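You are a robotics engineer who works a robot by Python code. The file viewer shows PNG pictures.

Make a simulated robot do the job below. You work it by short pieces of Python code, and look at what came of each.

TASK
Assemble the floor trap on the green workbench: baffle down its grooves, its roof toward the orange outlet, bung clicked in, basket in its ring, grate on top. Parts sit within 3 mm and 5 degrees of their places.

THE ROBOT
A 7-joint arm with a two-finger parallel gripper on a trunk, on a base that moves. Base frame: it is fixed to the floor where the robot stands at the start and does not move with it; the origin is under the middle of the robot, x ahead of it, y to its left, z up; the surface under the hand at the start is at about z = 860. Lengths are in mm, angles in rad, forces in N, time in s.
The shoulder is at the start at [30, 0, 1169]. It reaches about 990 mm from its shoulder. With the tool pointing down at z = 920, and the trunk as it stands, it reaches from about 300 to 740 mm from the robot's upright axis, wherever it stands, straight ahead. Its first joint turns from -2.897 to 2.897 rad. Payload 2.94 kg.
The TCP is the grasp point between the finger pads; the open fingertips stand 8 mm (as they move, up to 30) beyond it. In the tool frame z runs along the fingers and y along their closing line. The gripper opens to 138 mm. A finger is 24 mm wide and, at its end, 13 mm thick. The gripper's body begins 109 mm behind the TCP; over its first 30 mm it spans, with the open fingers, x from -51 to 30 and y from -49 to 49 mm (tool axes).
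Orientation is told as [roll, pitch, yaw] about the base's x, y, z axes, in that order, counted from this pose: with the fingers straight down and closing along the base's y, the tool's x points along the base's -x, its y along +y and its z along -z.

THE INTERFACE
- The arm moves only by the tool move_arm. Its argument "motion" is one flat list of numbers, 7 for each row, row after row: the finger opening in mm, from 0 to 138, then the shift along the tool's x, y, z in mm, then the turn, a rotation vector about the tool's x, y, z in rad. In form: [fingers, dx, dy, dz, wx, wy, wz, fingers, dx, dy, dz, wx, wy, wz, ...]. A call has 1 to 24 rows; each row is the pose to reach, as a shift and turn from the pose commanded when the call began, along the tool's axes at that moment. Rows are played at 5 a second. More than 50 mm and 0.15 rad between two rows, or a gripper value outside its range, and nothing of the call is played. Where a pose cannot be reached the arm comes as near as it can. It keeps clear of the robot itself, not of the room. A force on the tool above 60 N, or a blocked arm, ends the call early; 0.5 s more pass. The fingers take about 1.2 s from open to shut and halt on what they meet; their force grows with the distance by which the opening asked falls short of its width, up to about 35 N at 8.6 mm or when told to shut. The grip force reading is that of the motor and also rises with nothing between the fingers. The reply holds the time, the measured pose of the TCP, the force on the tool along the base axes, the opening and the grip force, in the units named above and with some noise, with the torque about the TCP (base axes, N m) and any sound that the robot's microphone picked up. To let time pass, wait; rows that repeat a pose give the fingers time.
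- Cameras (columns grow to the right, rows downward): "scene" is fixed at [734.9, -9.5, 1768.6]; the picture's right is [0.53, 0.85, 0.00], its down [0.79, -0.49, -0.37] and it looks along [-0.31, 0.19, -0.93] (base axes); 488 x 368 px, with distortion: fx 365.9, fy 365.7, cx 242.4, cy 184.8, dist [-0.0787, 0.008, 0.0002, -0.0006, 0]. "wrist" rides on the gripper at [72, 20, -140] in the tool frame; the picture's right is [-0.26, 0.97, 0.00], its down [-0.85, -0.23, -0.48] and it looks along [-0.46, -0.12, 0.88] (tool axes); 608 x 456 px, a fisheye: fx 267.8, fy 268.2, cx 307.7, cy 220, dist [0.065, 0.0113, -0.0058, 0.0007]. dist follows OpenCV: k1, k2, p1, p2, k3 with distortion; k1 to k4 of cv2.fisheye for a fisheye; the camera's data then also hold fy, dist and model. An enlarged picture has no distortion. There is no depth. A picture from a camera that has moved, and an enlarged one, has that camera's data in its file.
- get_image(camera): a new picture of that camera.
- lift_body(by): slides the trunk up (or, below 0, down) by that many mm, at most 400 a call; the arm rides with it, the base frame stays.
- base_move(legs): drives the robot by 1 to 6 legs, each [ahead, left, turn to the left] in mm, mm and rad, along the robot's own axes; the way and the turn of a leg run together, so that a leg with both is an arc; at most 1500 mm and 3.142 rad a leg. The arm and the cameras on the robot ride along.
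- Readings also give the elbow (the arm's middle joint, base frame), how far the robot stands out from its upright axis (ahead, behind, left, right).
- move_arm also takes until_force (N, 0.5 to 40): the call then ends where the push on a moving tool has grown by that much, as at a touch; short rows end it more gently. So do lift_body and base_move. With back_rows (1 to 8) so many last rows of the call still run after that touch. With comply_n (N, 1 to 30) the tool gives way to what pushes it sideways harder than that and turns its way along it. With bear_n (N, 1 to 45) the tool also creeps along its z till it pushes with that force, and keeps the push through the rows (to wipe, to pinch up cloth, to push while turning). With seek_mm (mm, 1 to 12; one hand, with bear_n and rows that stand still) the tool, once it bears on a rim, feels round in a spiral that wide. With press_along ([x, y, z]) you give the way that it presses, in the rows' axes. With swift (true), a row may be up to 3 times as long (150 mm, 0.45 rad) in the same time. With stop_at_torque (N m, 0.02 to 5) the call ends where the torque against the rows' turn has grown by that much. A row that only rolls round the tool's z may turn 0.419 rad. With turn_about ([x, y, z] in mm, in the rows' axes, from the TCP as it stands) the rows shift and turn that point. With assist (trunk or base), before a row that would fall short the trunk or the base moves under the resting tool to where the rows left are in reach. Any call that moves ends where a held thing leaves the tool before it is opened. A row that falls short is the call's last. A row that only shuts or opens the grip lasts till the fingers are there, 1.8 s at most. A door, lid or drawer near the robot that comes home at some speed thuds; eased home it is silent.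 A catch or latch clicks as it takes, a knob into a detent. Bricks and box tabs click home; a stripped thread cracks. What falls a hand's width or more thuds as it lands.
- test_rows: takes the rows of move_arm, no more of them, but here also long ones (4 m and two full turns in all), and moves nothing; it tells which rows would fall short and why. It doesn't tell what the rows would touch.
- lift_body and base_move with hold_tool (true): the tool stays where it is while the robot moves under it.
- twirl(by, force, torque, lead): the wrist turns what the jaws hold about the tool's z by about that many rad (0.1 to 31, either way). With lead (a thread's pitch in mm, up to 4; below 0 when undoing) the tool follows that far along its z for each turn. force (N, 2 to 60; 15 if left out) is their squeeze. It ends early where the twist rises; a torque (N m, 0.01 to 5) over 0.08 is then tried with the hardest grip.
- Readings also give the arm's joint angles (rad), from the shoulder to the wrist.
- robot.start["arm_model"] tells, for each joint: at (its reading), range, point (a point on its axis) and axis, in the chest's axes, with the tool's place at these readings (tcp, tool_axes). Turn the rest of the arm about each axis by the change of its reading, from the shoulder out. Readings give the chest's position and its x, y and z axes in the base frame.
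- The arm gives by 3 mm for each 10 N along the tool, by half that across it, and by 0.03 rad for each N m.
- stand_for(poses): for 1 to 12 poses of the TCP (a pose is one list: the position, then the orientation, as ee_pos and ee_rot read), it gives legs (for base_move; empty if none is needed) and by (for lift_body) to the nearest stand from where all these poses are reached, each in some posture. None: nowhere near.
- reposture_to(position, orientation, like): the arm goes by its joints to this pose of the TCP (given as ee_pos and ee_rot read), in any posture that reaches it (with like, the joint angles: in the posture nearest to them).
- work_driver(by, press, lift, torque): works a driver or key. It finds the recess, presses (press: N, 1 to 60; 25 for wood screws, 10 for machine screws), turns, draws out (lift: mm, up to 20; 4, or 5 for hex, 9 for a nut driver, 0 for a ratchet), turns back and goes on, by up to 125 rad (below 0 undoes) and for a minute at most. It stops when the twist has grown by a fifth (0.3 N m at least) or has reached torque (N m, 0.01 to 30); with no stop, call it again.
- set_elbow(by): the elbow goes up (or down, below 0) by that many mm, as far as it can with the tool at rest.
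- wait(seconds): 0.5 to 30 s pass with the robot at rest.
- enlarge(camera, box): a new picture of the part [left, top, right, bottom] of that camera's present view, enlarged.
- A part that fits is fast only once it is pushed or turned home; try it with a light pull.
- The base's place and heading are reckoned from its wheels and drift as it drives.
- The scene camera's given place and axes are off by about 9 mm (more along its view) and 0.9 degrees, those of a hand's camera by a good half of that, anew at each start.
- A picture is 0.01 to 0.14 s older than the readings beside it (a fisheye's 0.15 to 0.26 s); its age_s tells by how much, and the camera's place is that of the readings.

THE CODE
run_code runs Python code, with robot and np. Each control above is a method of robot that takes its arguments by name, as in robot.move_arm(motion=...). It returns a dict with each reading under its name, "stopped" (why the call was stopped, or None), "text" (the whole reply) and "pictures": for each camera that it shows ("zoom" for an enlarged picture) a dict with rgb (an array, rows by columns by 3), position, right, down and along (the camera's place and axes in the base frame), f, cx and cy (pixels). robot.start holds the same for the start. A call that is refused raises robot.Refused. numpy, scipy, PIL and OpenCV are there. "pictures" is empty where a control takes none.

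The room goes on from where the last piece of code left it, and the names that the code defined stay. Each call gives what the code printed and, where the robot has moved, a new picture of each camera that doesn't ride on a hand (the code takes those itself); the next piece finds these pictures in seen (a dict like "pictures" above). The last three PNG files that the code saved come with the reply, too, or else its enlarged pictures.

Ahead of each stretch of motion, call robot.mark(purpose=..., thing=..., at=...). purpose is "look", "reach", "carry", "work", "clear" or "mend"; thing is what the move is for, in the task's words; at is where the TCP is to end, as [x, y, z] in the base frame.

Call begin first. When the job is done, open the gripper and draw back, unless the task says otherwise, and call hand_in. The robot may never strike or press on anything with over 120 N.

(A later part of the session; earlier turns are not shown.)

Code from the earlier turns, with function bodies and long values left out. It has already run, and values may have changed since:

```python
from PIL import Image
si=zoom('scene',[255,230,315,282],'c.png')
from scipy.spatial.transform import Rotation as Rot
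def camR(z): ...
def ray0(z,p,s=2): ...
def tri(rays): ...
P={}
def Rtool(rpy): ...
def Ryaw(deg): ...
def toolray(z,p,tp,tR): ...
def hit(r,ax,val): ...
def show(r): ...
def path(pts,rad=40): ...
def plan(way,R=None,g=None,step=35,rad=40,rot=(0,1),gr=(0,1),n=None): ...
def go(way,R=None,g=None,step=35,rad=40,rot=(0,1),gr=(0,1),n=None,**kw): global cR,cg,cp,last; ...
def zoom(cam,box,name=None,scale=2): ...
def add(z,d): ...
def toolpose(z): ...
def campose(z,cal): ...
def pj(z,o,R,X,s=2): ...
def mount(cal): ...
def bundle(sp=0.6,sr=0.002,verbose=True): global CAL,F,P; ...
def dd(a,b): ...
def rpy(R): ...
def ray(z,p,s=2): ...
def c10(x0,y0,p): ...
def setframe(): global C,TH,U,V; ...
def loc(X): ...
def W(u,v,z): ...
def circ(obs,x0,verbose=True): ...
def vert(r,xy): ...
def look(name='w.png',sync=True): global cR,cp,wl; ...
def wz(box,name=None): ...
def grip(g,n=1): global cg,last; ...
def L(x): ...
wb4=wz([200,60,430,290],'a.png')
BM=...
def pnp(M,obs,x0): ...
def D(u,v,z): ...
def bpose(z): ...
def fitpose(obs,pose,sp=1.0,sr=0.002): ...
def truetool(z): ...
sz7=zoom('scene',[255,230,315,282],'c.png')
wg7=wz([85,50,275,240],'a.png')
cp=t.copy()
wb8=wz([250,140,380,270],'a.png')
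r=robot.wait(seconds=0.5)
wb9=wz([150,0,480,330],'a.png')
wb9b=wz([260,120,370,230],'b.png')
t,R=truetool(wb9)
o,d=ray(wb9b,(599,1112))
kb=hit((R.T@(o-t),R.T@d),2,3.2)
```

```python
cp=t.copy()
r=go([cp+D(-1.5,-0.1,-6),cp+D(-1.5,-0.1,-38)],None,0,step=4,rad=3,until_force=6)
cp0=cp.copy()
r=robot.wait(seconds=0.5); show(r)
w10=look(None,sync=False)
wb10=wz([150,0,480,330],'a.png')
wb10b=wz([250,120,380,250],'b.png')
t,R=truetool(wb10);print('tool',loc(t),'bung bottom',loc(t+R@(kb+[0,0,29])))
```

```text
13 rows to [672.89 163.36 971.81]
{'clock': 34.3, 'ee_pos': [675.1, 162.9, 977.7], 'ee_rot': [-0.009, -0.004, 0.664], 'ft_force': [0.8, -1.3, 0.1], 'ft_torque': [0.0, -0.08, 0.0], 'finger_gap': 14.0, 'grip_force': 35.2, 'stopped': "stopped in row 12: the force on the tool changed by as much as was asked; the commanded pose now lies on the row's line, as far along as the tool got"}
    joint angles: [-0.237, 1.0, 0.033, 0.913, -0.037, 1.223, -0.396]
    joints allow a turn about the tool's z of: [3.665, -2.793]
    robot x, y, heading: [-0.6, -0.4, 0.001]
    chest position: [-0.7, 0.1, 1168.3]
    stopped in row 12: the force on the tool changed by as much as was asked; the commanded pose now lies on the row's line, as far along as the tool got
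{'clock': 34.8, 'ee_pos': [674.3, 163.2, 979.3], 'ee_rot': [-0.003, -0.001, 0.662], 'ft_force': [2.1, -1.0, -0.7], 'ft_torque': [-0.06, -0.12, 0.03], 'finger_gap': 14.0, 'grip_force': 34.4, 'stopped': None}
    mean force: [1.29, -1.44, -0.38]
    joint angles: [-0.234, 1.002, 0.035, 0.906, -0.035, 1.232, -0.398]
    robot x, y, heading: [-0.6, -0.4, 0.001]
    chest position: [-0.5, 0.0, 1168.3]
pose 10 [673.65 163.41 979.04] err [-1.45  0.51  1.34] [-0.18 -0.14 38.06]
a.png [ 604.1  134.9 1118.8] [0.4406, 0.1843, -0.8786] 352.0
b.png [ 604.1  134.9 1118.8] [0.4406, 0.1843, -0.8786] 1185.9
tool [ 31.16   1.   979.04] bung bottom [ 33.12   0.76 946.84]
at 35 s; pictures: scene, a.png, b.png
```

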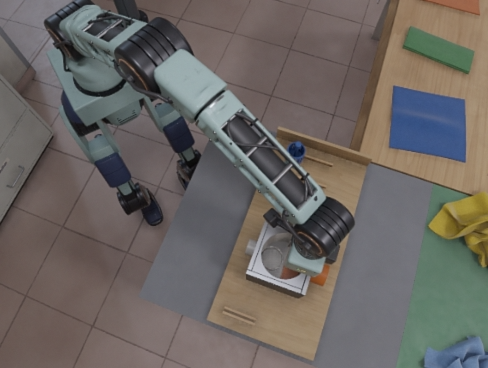

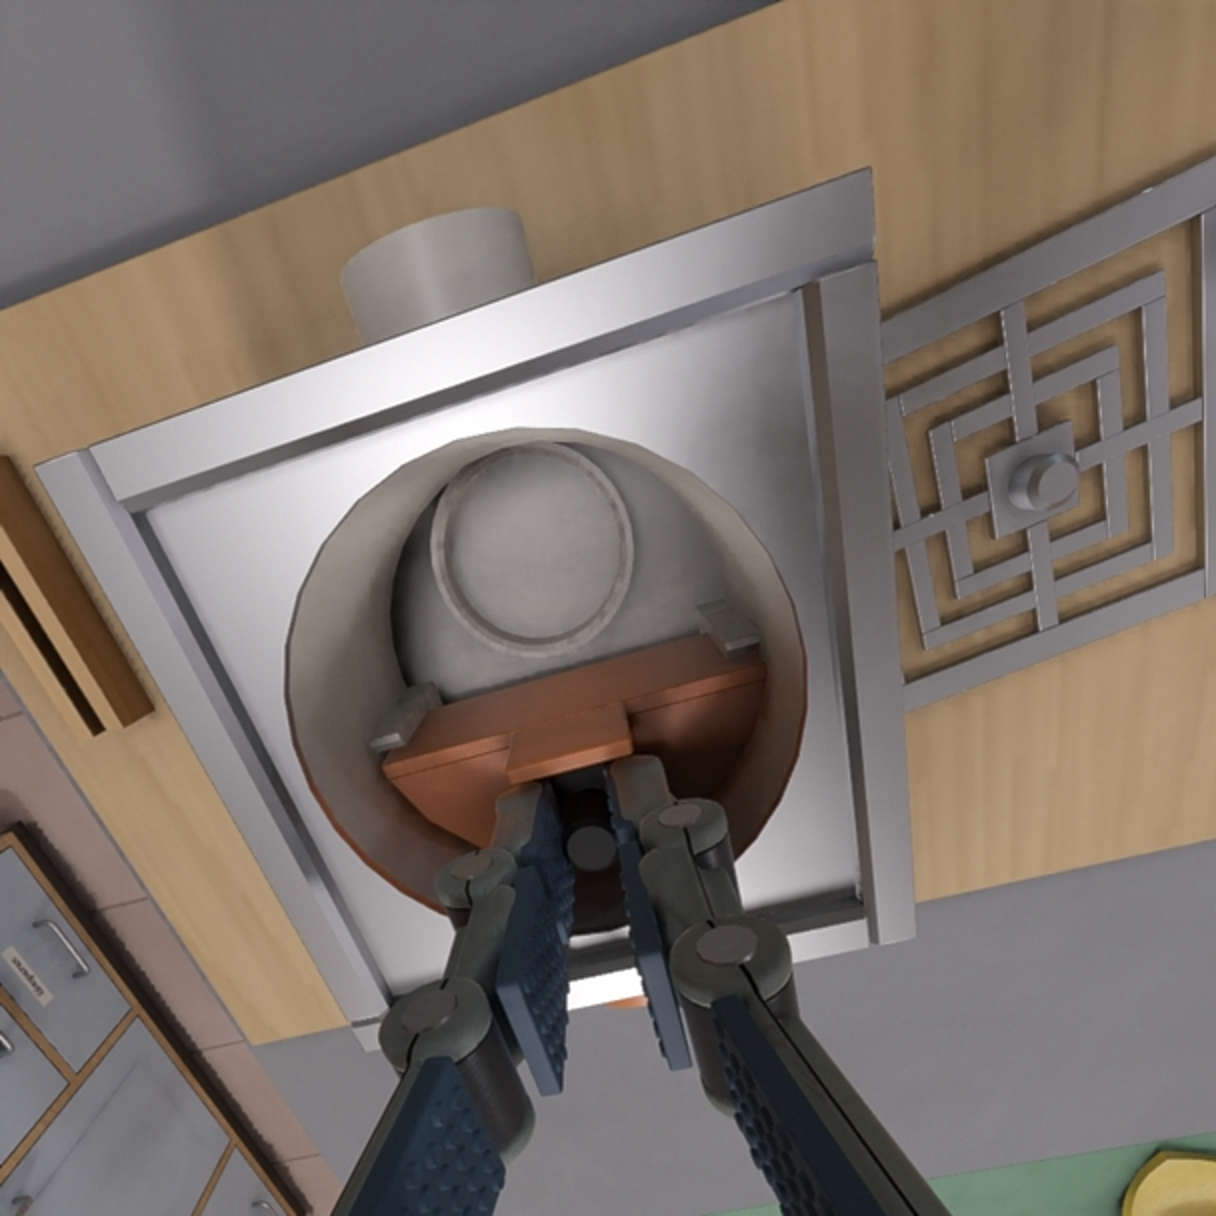

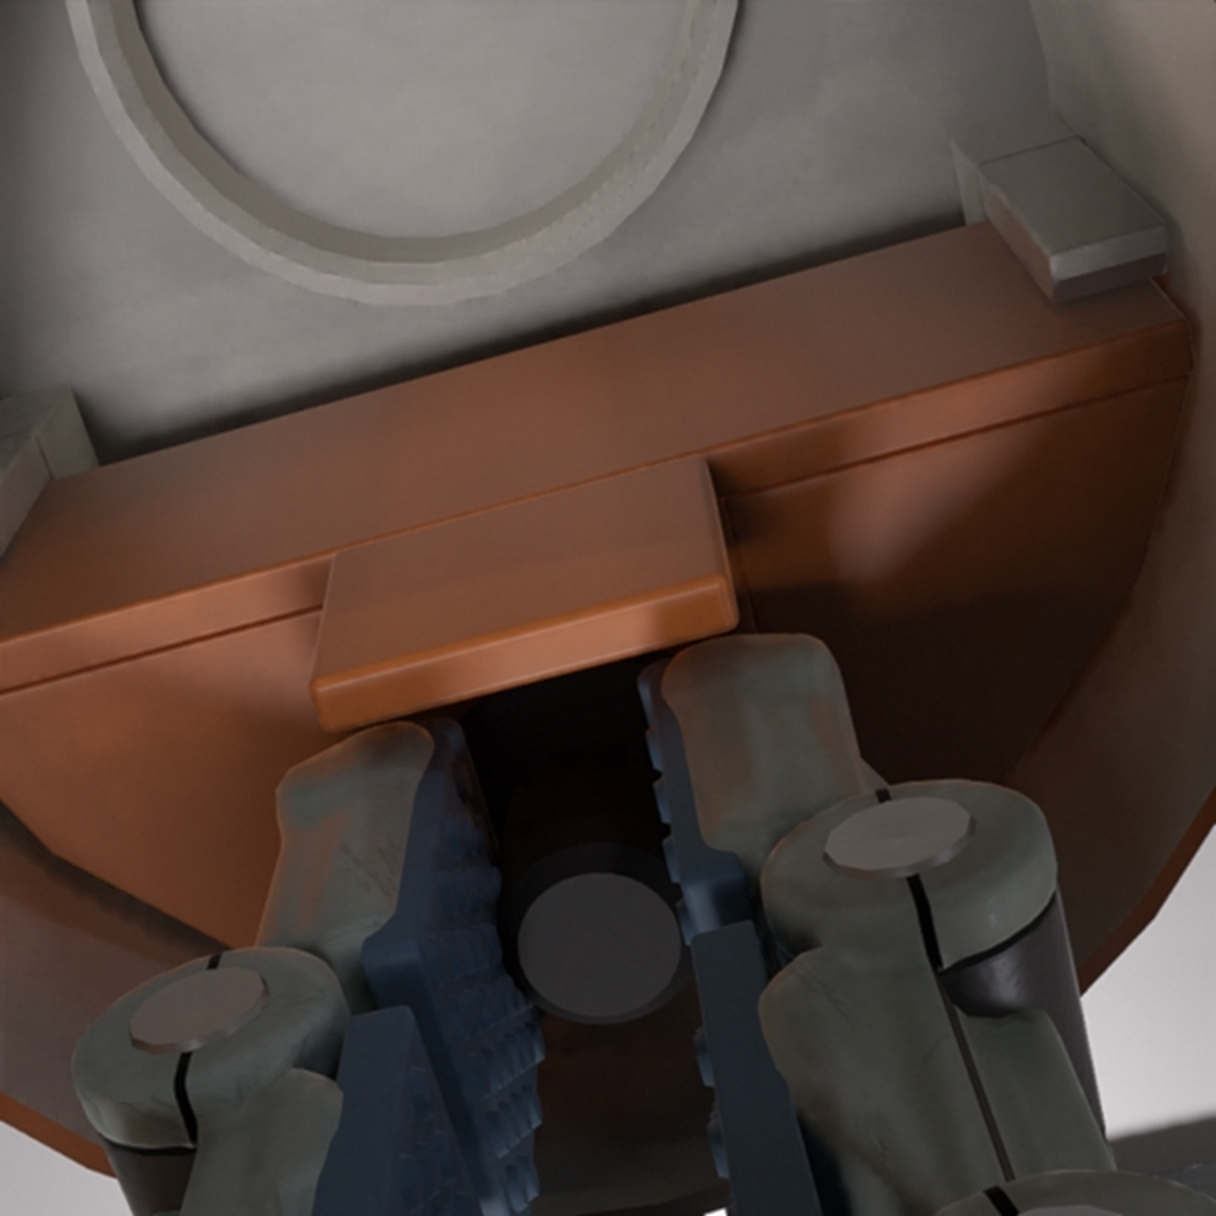

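```python
fitpose([(wb10,{'T1':(870,166),'T2':(914,938),'T3':(364,1052),'T4':(33,467),'Gk':(1056,482)}),(wb10b,{'gA_top_in':(1050,256),'gA_wall_in':(1163,224)})],10)
t,R=truetool(wb10);print('tool',loc(t),'bung bottom',loc(t+R@(kb+[0,0,29])))
for z,d in [(wb10b,{'tabLb':(728,571),'tabLr':(738,626),'tabRb':(309,682),'tabRr':(326,734),'bL_back':(1188,317)}),(wb9b,{'tabLb':(703,479),'tabLr':(712,533),'tabRb':(281,594),'tabRr':(298,646),'bL_back':(1173,238)})]:
    print([loc(hit(ray(z,p),2,973.5 if 'tab' in k else 950.2)) for k,p in d.items()])
o,d=ray(wb10b,(599,942)); print(hit((R.T@(o-t),R.T@d),2,3.2))
```

```text
fitpose [ 0.23 -1.1   0.47] [-0.03 -0.1  -0.03] 1.9133494541910068
tool [ 30.49   1.12 978.13] bung bottom [ 32.45   0.81 945.93]
[array([  9.42,  15.43, 973.5 ]), array([ 13.17,  15.19, 973.5 ]), array([  9.51, -12.35, 973.5 ]), array([ 13.27, -12.42, 973.5 ]), array([  8.42,  49.99, 950.2 ])]
[array([  9.37,  15.29, 973.5 ]), array([ 12.89,  15.01, 973.5 ]), array([  9.38, -12.55, 973.5 ]), array([ 12.98, -12.56, 973.5 ]), array([  8.37,  49.8 , 950.2 ])]
[-1.67 -0.15  3.2 ]
at 35 s; pictures: none, as the robot has not moved
```

```python
cp=t.copy()
robot.mark(purpose='work',thing='bung',at=L(cp+D(0,0,-5)))
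r=go([cp+D(0,0,-13)],None,0,step=2,until_force=25)
w11=look(None,sync=False)
wb11=wz([150,0,480,330],'a.png')
wb11b=wz([250,120,380,250],'b.png')
t,R=truetool(wb11);print('tool',loc(t),'bung bottom',loc(t+R@(kb+[0,0,29])))
```

```text
9 rows to [673.06 163.09 965.13]
{'clock': 36.9, 'ee_pos': [674.1, 164.5, 973.4], 'ee_rot': [-0.008, -0.008, 0.663], 'ft_force': [3.1, -0.5, 13.3], 'ft_torque': [-0.08, -0.05, -0.01], 'finger_gap': 14.0, 'grip_force': 34.9, 'stopped': None}
    joint angles: [-0.234, 1.005, 0.035, 0.918, -0.035, 1.21, -0.398]
    joints allow a turn about the tool's z of: [3.665, -2.793]
    robot x, y, heading: [-0.6, -0.4, 0.001]
    chest position: [-1.0, -0.7, 1169.5]
    heard: snap
pose 11 [673.21 163.15 973.06] err [0.15 0.06 7.93] [-0.48 -0.54 37.99]
a.png [ 602.4  134.7 1112.2] [0.4485, 0.1839, -0.8746] 352.0
b.png [ 602.4  134.7 1112.2] [0.4485, 0.1839, -0.8746] 1185.9
tool [ 30.65   1.07 973.06] bung bottom [ 32.84   0.66 940.88]
at 37 s; pictures: scene, a.png, b.png
```

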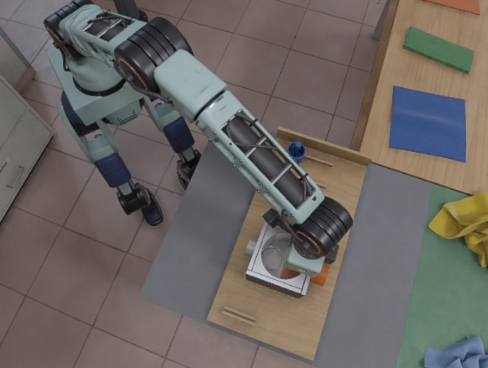

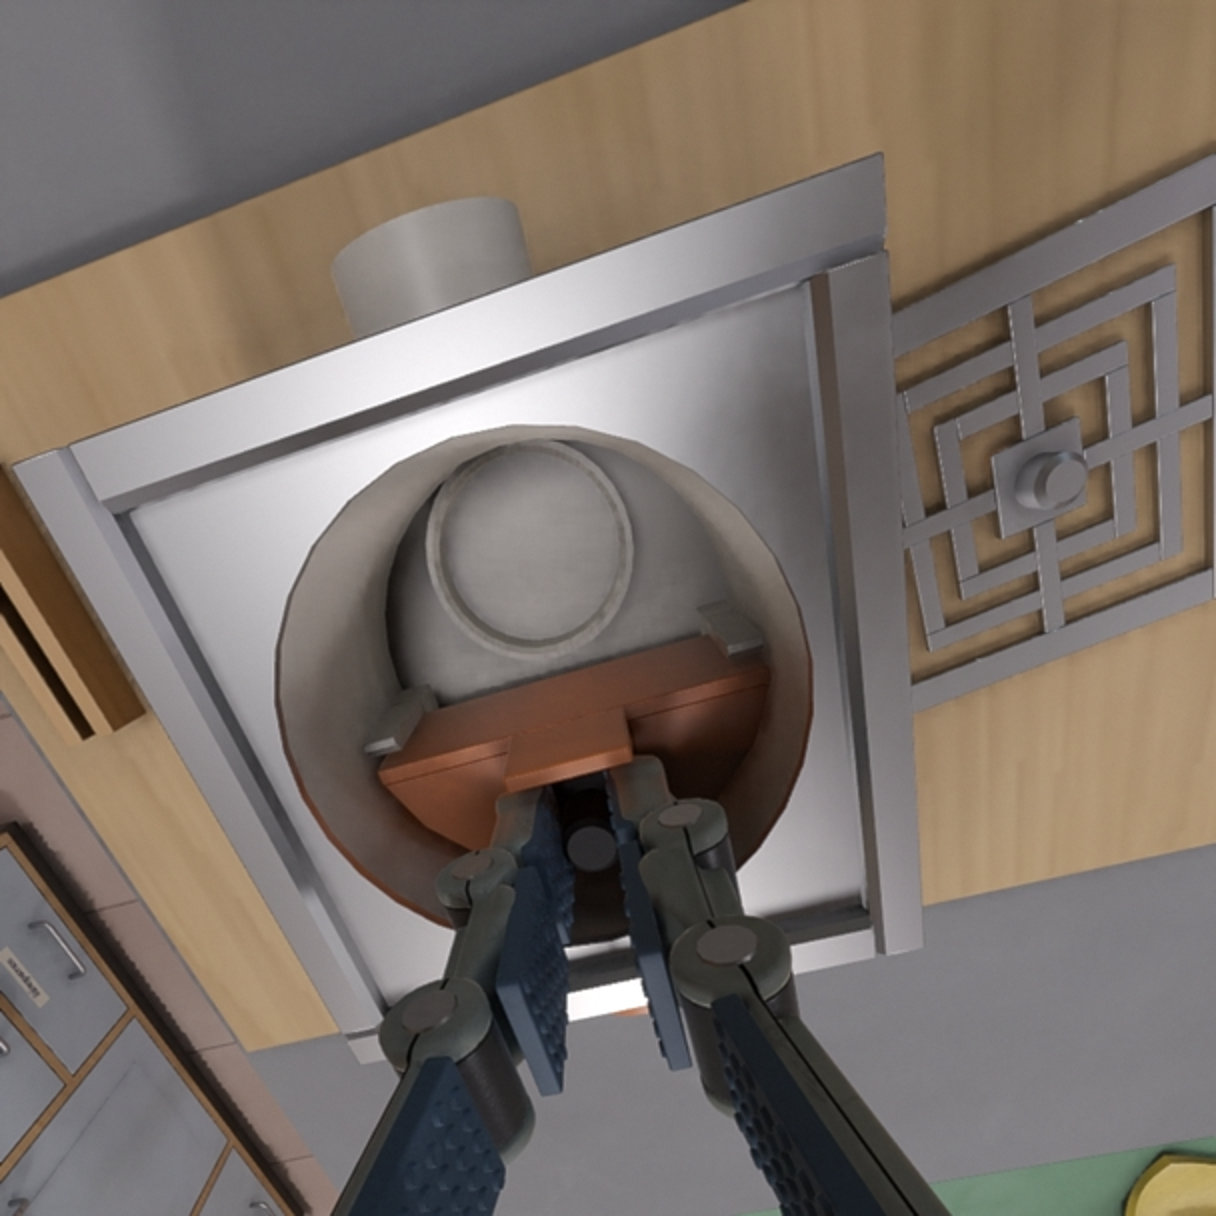

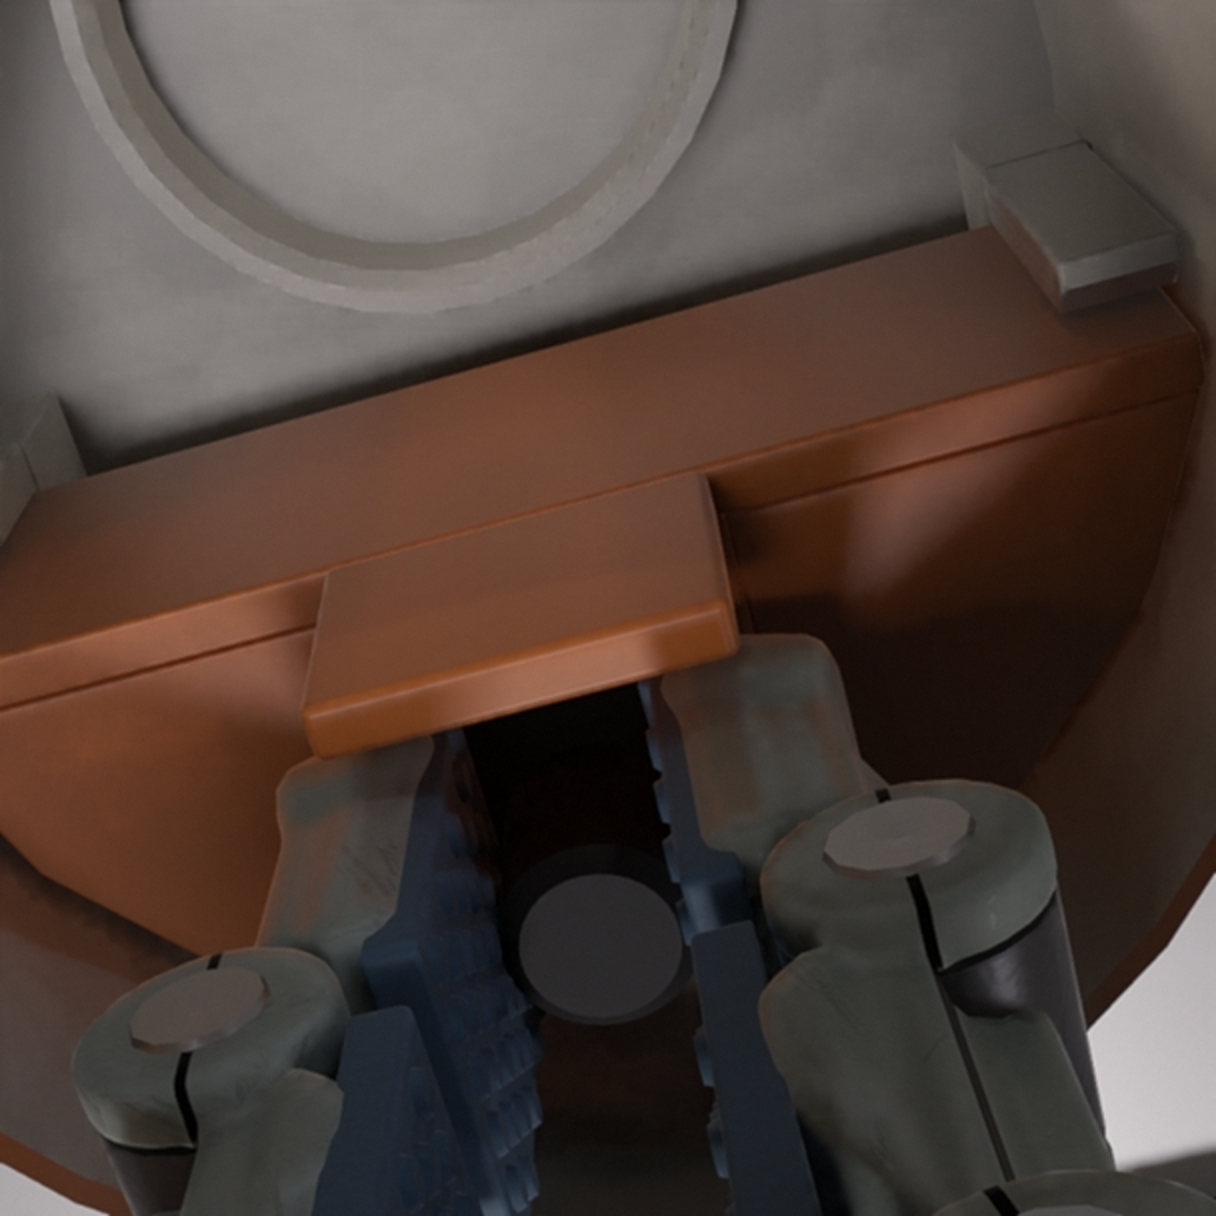

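```python
r=go([cp+D(0,0,11.5)],None,0,n=4)
r=robot.wait(seconds=0.5); show(r)
w12=look(None,sync=False)
wb12b=wz([250,120,380,250],'b.png')
t,R=truetool(wb12b);print('tool',loc(t))
```

```text
4 rows to [673.06 163.09 976.63]
{'clock': 38.0, 'ee_pos': [673.0, 162.9, 975.9], 'ee_rot': [-0.003, -0.002, 0.663], 'ft_force': [2.2, -1.2, -1.3], 'ft_torque': [-0.04, -0.1, 0.01], 'finger_gap': 14.0, 'grip_force': 35.0, 'stopped': None}
    joint angles: [-0.234, 1.0, 0.037, 0.916, -0.035, 1.222, -0.398]
    joints allow a turn about the tool's z of: [3.665, -2.793]
    robot x, y, heading: [-0.6, -0.4, 0.001]
    chest position: [0.8, 0.2, 1168.1]
{'clock': 38.5, 'ee_pos': [673.0, 163.0, 976.0], 'ee_rot': [-0.003, -0.002, 0.663], 'ft_force': [1.2, -0.4, -1.7], 'ft_torque': [-0.1, -0.16, 0.01], 'finger_gap': 14.0, 'grip_force': 35.1, 'stopped': None}
    mean force: [1.79, -1.35, -1.27]
    joint angles: [-0.234, 1.0, 0.037, 0.916, -0.035, 1.223, -0.398]
    robot x, y, heading: [-0.6, -0.4, 0.001]
    chest position: [0.9, 0.2, 1168.2]
pose 12 [672.88 163.17 977.66] err [-0.18  0.08  1.04] [-0.31 -0.2  37.84]
b.png [ 602.9  135.1 1117.3] [0.4433, 0.1815, -0.8778] 1185.9
tool [ 30.41   1.29 977.66]
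at 39 s; pictures: scene, b.png
```

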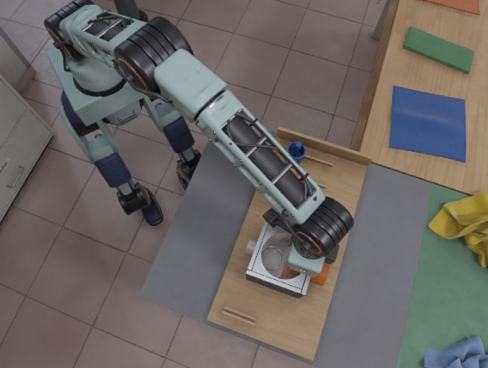

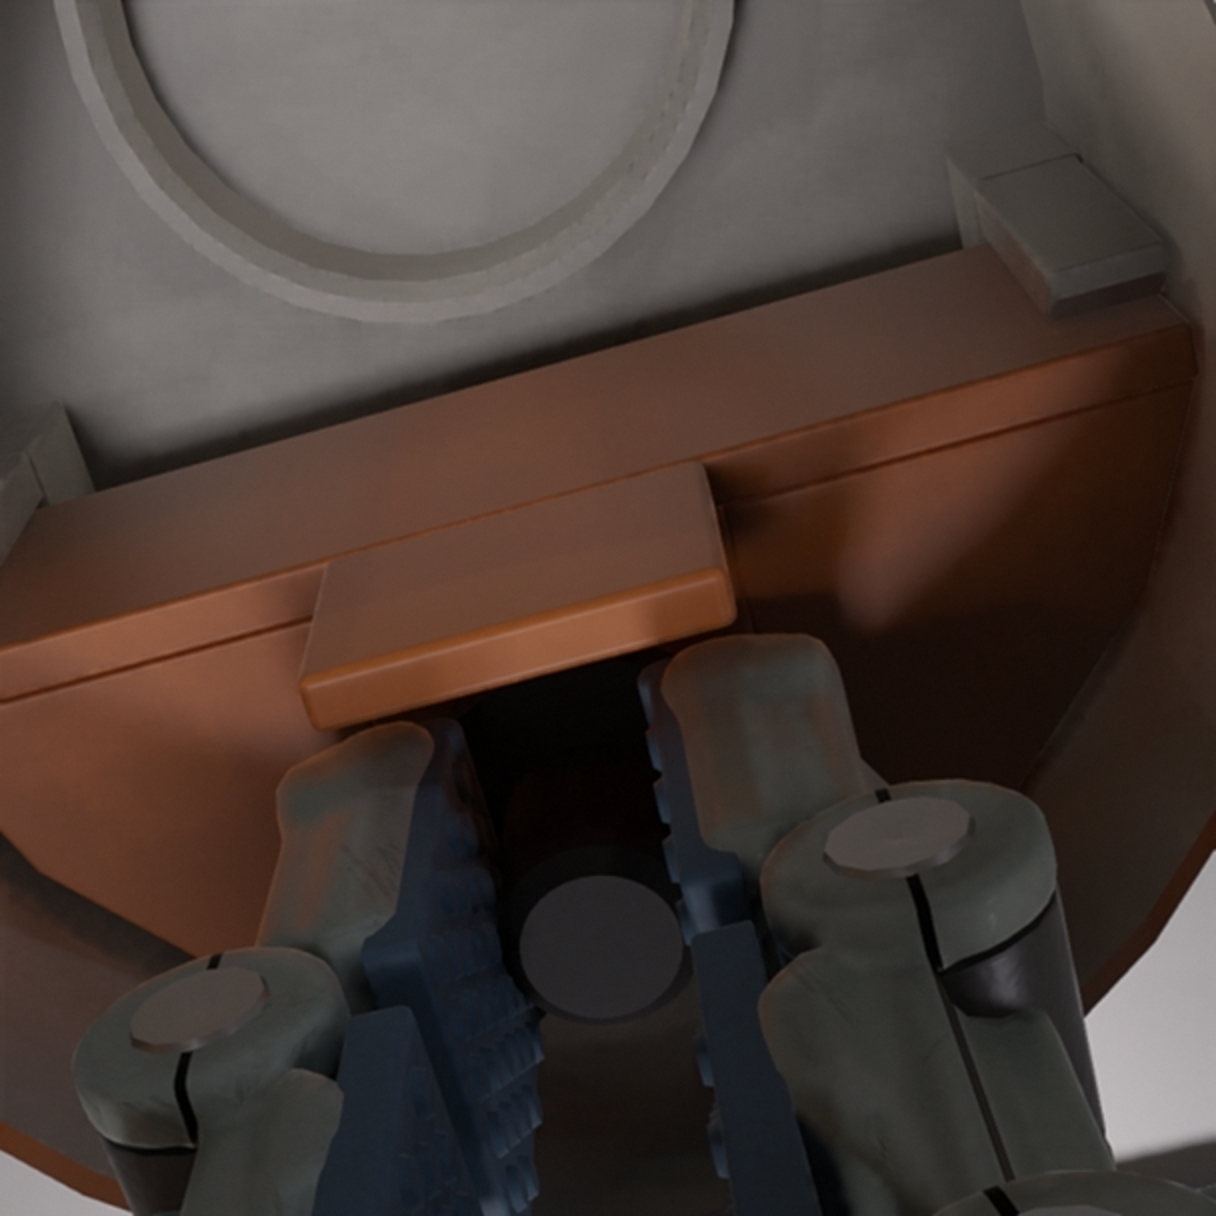

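```python
BM['jL']=np.array([-1.9,13.6,0]);BM['jR']=np.array([-1.9,-13.8,0])
sets=[(10,wb10b,{'tabLb':(728,571),'tabLr':(738,626),'tabRb':(309,682),'tabRr':(326,734),'bL_back':(1188,317),'jL':(707,456),'jR':(333,553)},{'gA_top_in':(1050,256),'gA_wall_in':(1163,224),'gA_bot_in':(951,141)}),
(11,wb11b,{'tabLb':(729,596),'tabLr':(740,652),'tabRb':(301,710),'tabRr':(318,761),'bL_back':(1198,333),'jL':(706,474),'jR':(327,572)},{'gA_top_in':(1058,265),'gA_wall_in':(1175,232),'gA_bot_in':(955,144)}),
(12,wb12b,{'tabLb':(724,565),'tabLr':(736,622),'tabRb':(298,680),'tabRr':(315,733),'bL_back':(1192,323),'jL':(703,462),'jR':(326,561)},{'gA_top_in':(1048,273),'gA_wall_in':(1161,241),'gA_bot_in':(947,156)})]
fitpose([(wb11,{'T1':(883,151),'T2':(923,948),'T3':(358,1064),'T4':(11,467),'Gk':(1064,480)}),(wb11b,sets[1][3])],11)
wb12=wz([150,0,480,330],'a.png')
fitpose([(wb12b,sets[2][3])],12)
for i,z,d,g in sets:
    x=pnp(BM,[(z,d)],[10,0,950]); h=x[:3]+Rot.from_rotvec(x[3:]).apply(BM['hole']); t,R=truetool(z); print(i,'hole',h,'tool',loc(t),'diff',loc(t)-h)
im=np.hstack([z['rgb'][280:540,200:400] for _,z,_,_ in sets]); im=(255*(im/255.)**0.45).astype(np.uint8)
Image.fromarray(im).resize((1500,650),Image.BICUBIC).save('b.png')
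```

```text
fitpose [ 0.29  1.02 -0.64] [ 0.26 -0.03 -0.03] 5.6822393530803765
a.png [ 602.9  135.1 1117.3] [0.4433, 0.1815, -0.8778] 352.0
fitpose [-0.25  0.05 -1.6 ] [ 0.26 -0.08 -0.01] 4.330817309751751
pnp [ 10.39   1.57 951.59] [-0.86  1.53  0.04] rms 2.47
10 hole [ 32.2    1.61 950.91] tool [ 30.49   1.12 978.13] diff [-1.71 -0.49 27.21]
pnp [ 10.71   1.45 950.92] [-1.    1.76 -0.03] rms 2.24
11 hole [ 32.52   1.47 950.15] tool [ 30.67   1.28 973.77] diff [-1.85 -0.19 23.62]
pnp [  8.44   1.51 954.86] [-1.32 -0.58 -0.28] rms 2.0
12 hole [ 30.27   1.44 954.98] tool [ 28.98   1.22 978.74] diff [-1.29 -0.22 23.76]
at 39 s; pictures: a.png, b.png
```

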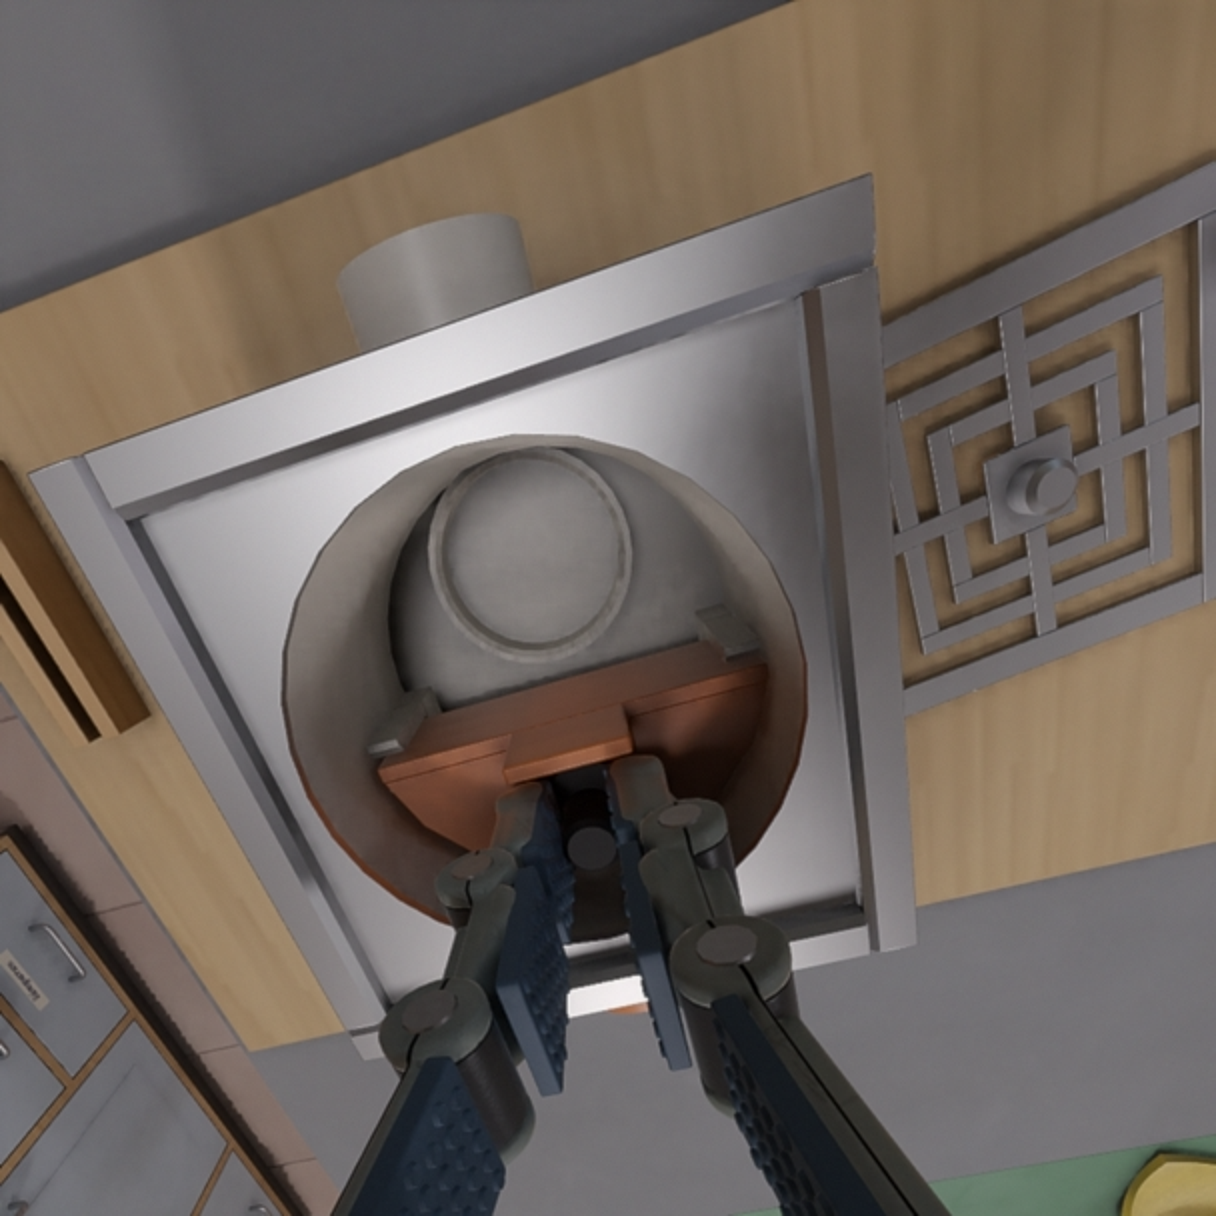

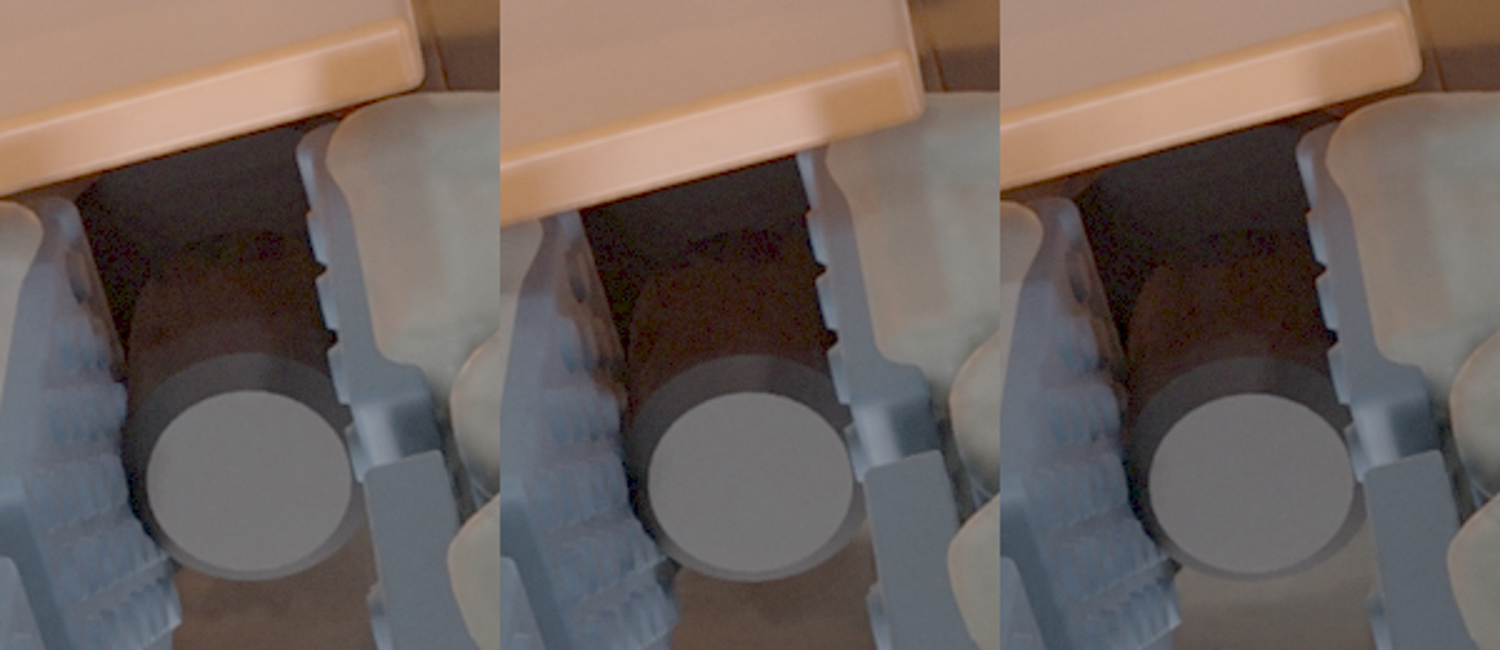

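```python
cps=cp.copy()
r=go([cp+D(0.5,-0.5,-7)],None,0,n=4)
w13=look(None,sync=False)
wb13=wz([150,0,480,330],'a.png')
```

```text
4 rows to [673.76 163.   969.63]
{'clock': 39.4, 'ee_pos': [672.5, 163.4, 974.0], 'ee_rot': [-0.001, -0.002, 0.663], 'ft_force': [1.3, -1.4, 7.1], 'ft_torque': [-0.08, 0.01, 0.03], 'finger_gap': 14.0, 'grip_force': 34.8, 'stopped': None}
    joint angles: [-0.234, 1.011, 0.037, 0.906, -0.035, 1.223, -0.4]
    joints allow a turn about the tool's z of: [3.665, -2.793]
    robot x, y, heading: [-0.6, -0.4, 0.001]
    chest position: [-0.6, -0.3, 1168.7]
pose 13 [672.22 163.15 974.96] err [-1.55  0.14  5.33] [-0.15 -0.16 37.94]
a.png [ 602.6  134.7 1114.7] [0.441, 0.1839, -0.8785] 352.0
at 39 s; pictures: scene, a.png
```

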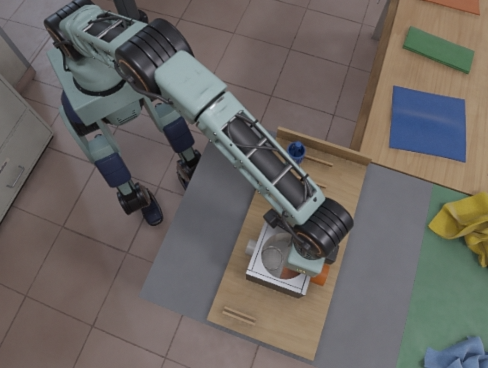

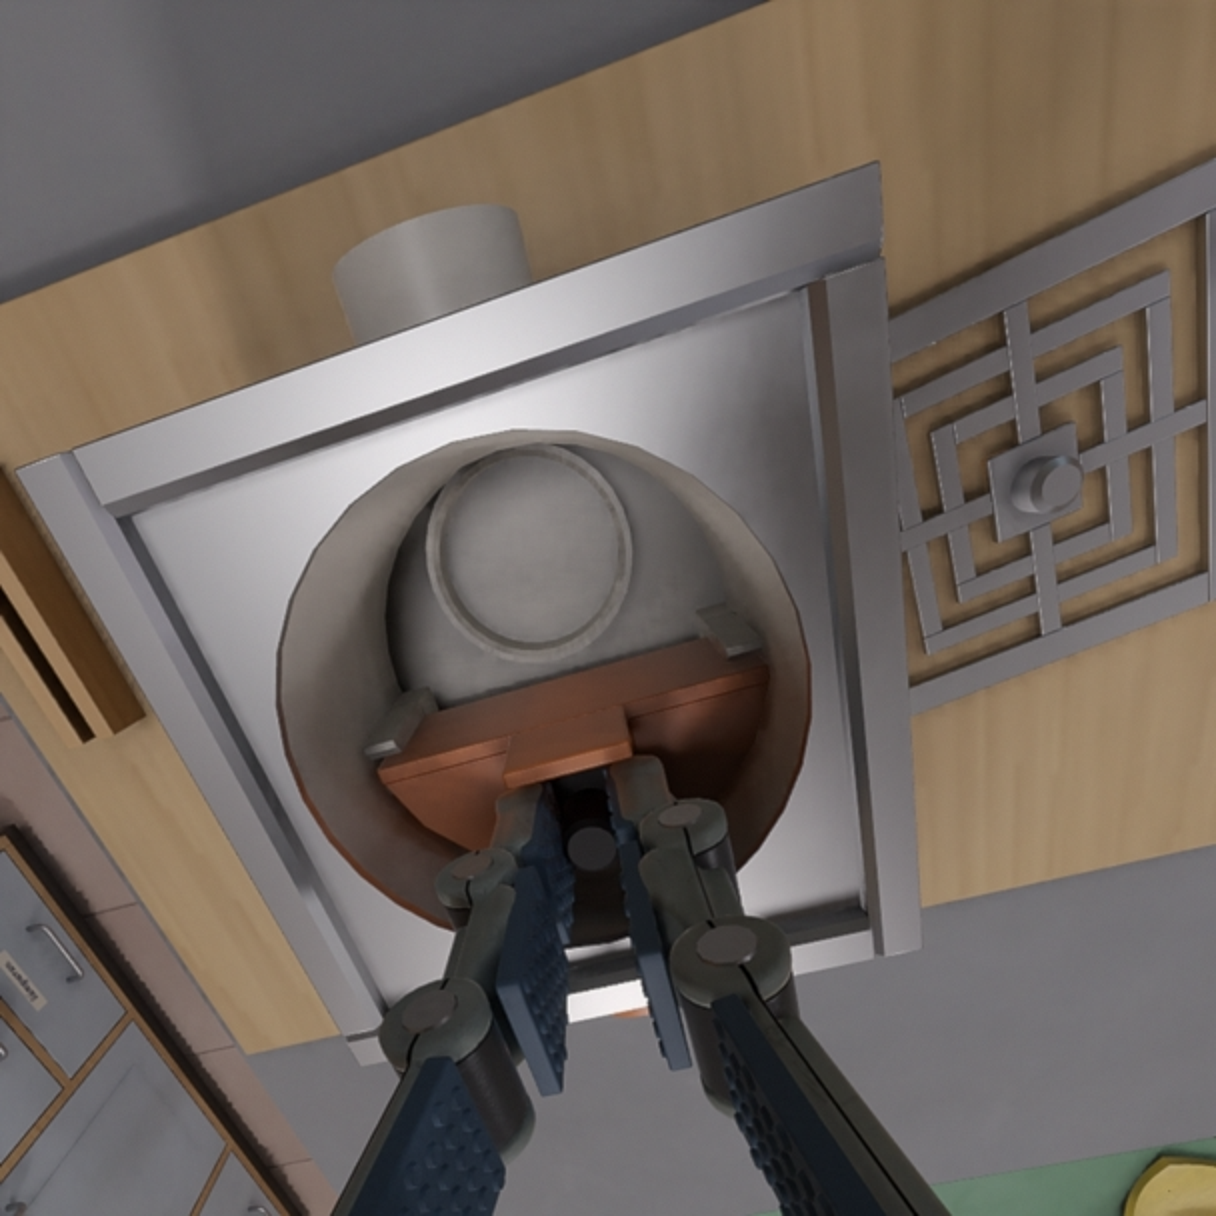

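```python
robot.mark(purpose='clear',thing='bung',at=L([cp[0],cp[1],1010]))
r=go([cp+D(-0.3,0,2.5)],None,19,n=1)
bk=P['basket'].copy(); print(bk)
if r['finger_gap']>17:
    robot.mark(purpose='reach',thing='basket',at=L([bk[0],bk[1],960]))
    r=go([[cp[0],cp[1],1058],[bk[0],bk[1],1048],[bk[0],bk[1],992]],Ryaw(TH),30,step=36,rad=50,gr=(0.2,0.8))
    r=robot.wait(seconds=0.5)
    w14=look('w.png',sync=False)
    wb14=wz([215,95,405,285],'a.png')
    sz14=zoom('scene',[255,230,315,282],'c.png')
```

```text
1 rows to [673.52 162.82 972.13]
{'clock': 40.2, 'ee_pos': [674.5, 162.1, 971.3], 'ee_rot': [-0.002, 0.0, 0.664], 'ft_force': [-0.3, -0.4, 0.6], 'ft_torque': [0.01, -0.02, 0.02], 'finger_gap': 18.4, 'grip_force': 0.1, 'stopped': None}
    joint angles: [-0.234, 1.012, 0.037, 0.908, -0.035, 1.223, -0.4]
    joints allow a turn about the tool's z of: [3.665, -2.793]
    robot x, y, heading: [-0.6, -0.4, 0.001]
    chest position: [0.6, -0.1, 1170.1]
[432.94 332.83 961.85]
15 rows to [432.94 332.83 992.  ]
{'clock': 43.6, 'ee_pos': [432.9, 332.9, 991.4], 'ee_rot': [-0.003, 0.002, 0.663], 'ft_force': [1.2, -0.7, 0.1], 'ft_torque': [-0.03, -0.01, -0.01], 'finger_gap': 28.5, 'grip_force': 0.1, 'stopped': None}
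    joint angles: [-0.625, 0.581, 0.091, 1.655, -0.068, 0.911, 0.079]
    joints allow a turn about the tool's z of: [3.665, -3.84]
    robot x, y, heading: [-0.6, -0.4, 0.001]
    chest position: [0.6, -0.2, 1170.2]
pose 14 [432.89 331.33 992.74] err [-0.05 -1.49  0.74] [-0.26  0.04 37.95]
a.png [ 363.5  303.4 1132.7] [0.4396, 0.1807, -0.8798] 777.8
c.png [ 734.9   -9.5 1768.6] [-0.3105, 0.1926, -0.9309] 2579.2
at 44 s; pictures: scene, w.png, a.png, c.png
```

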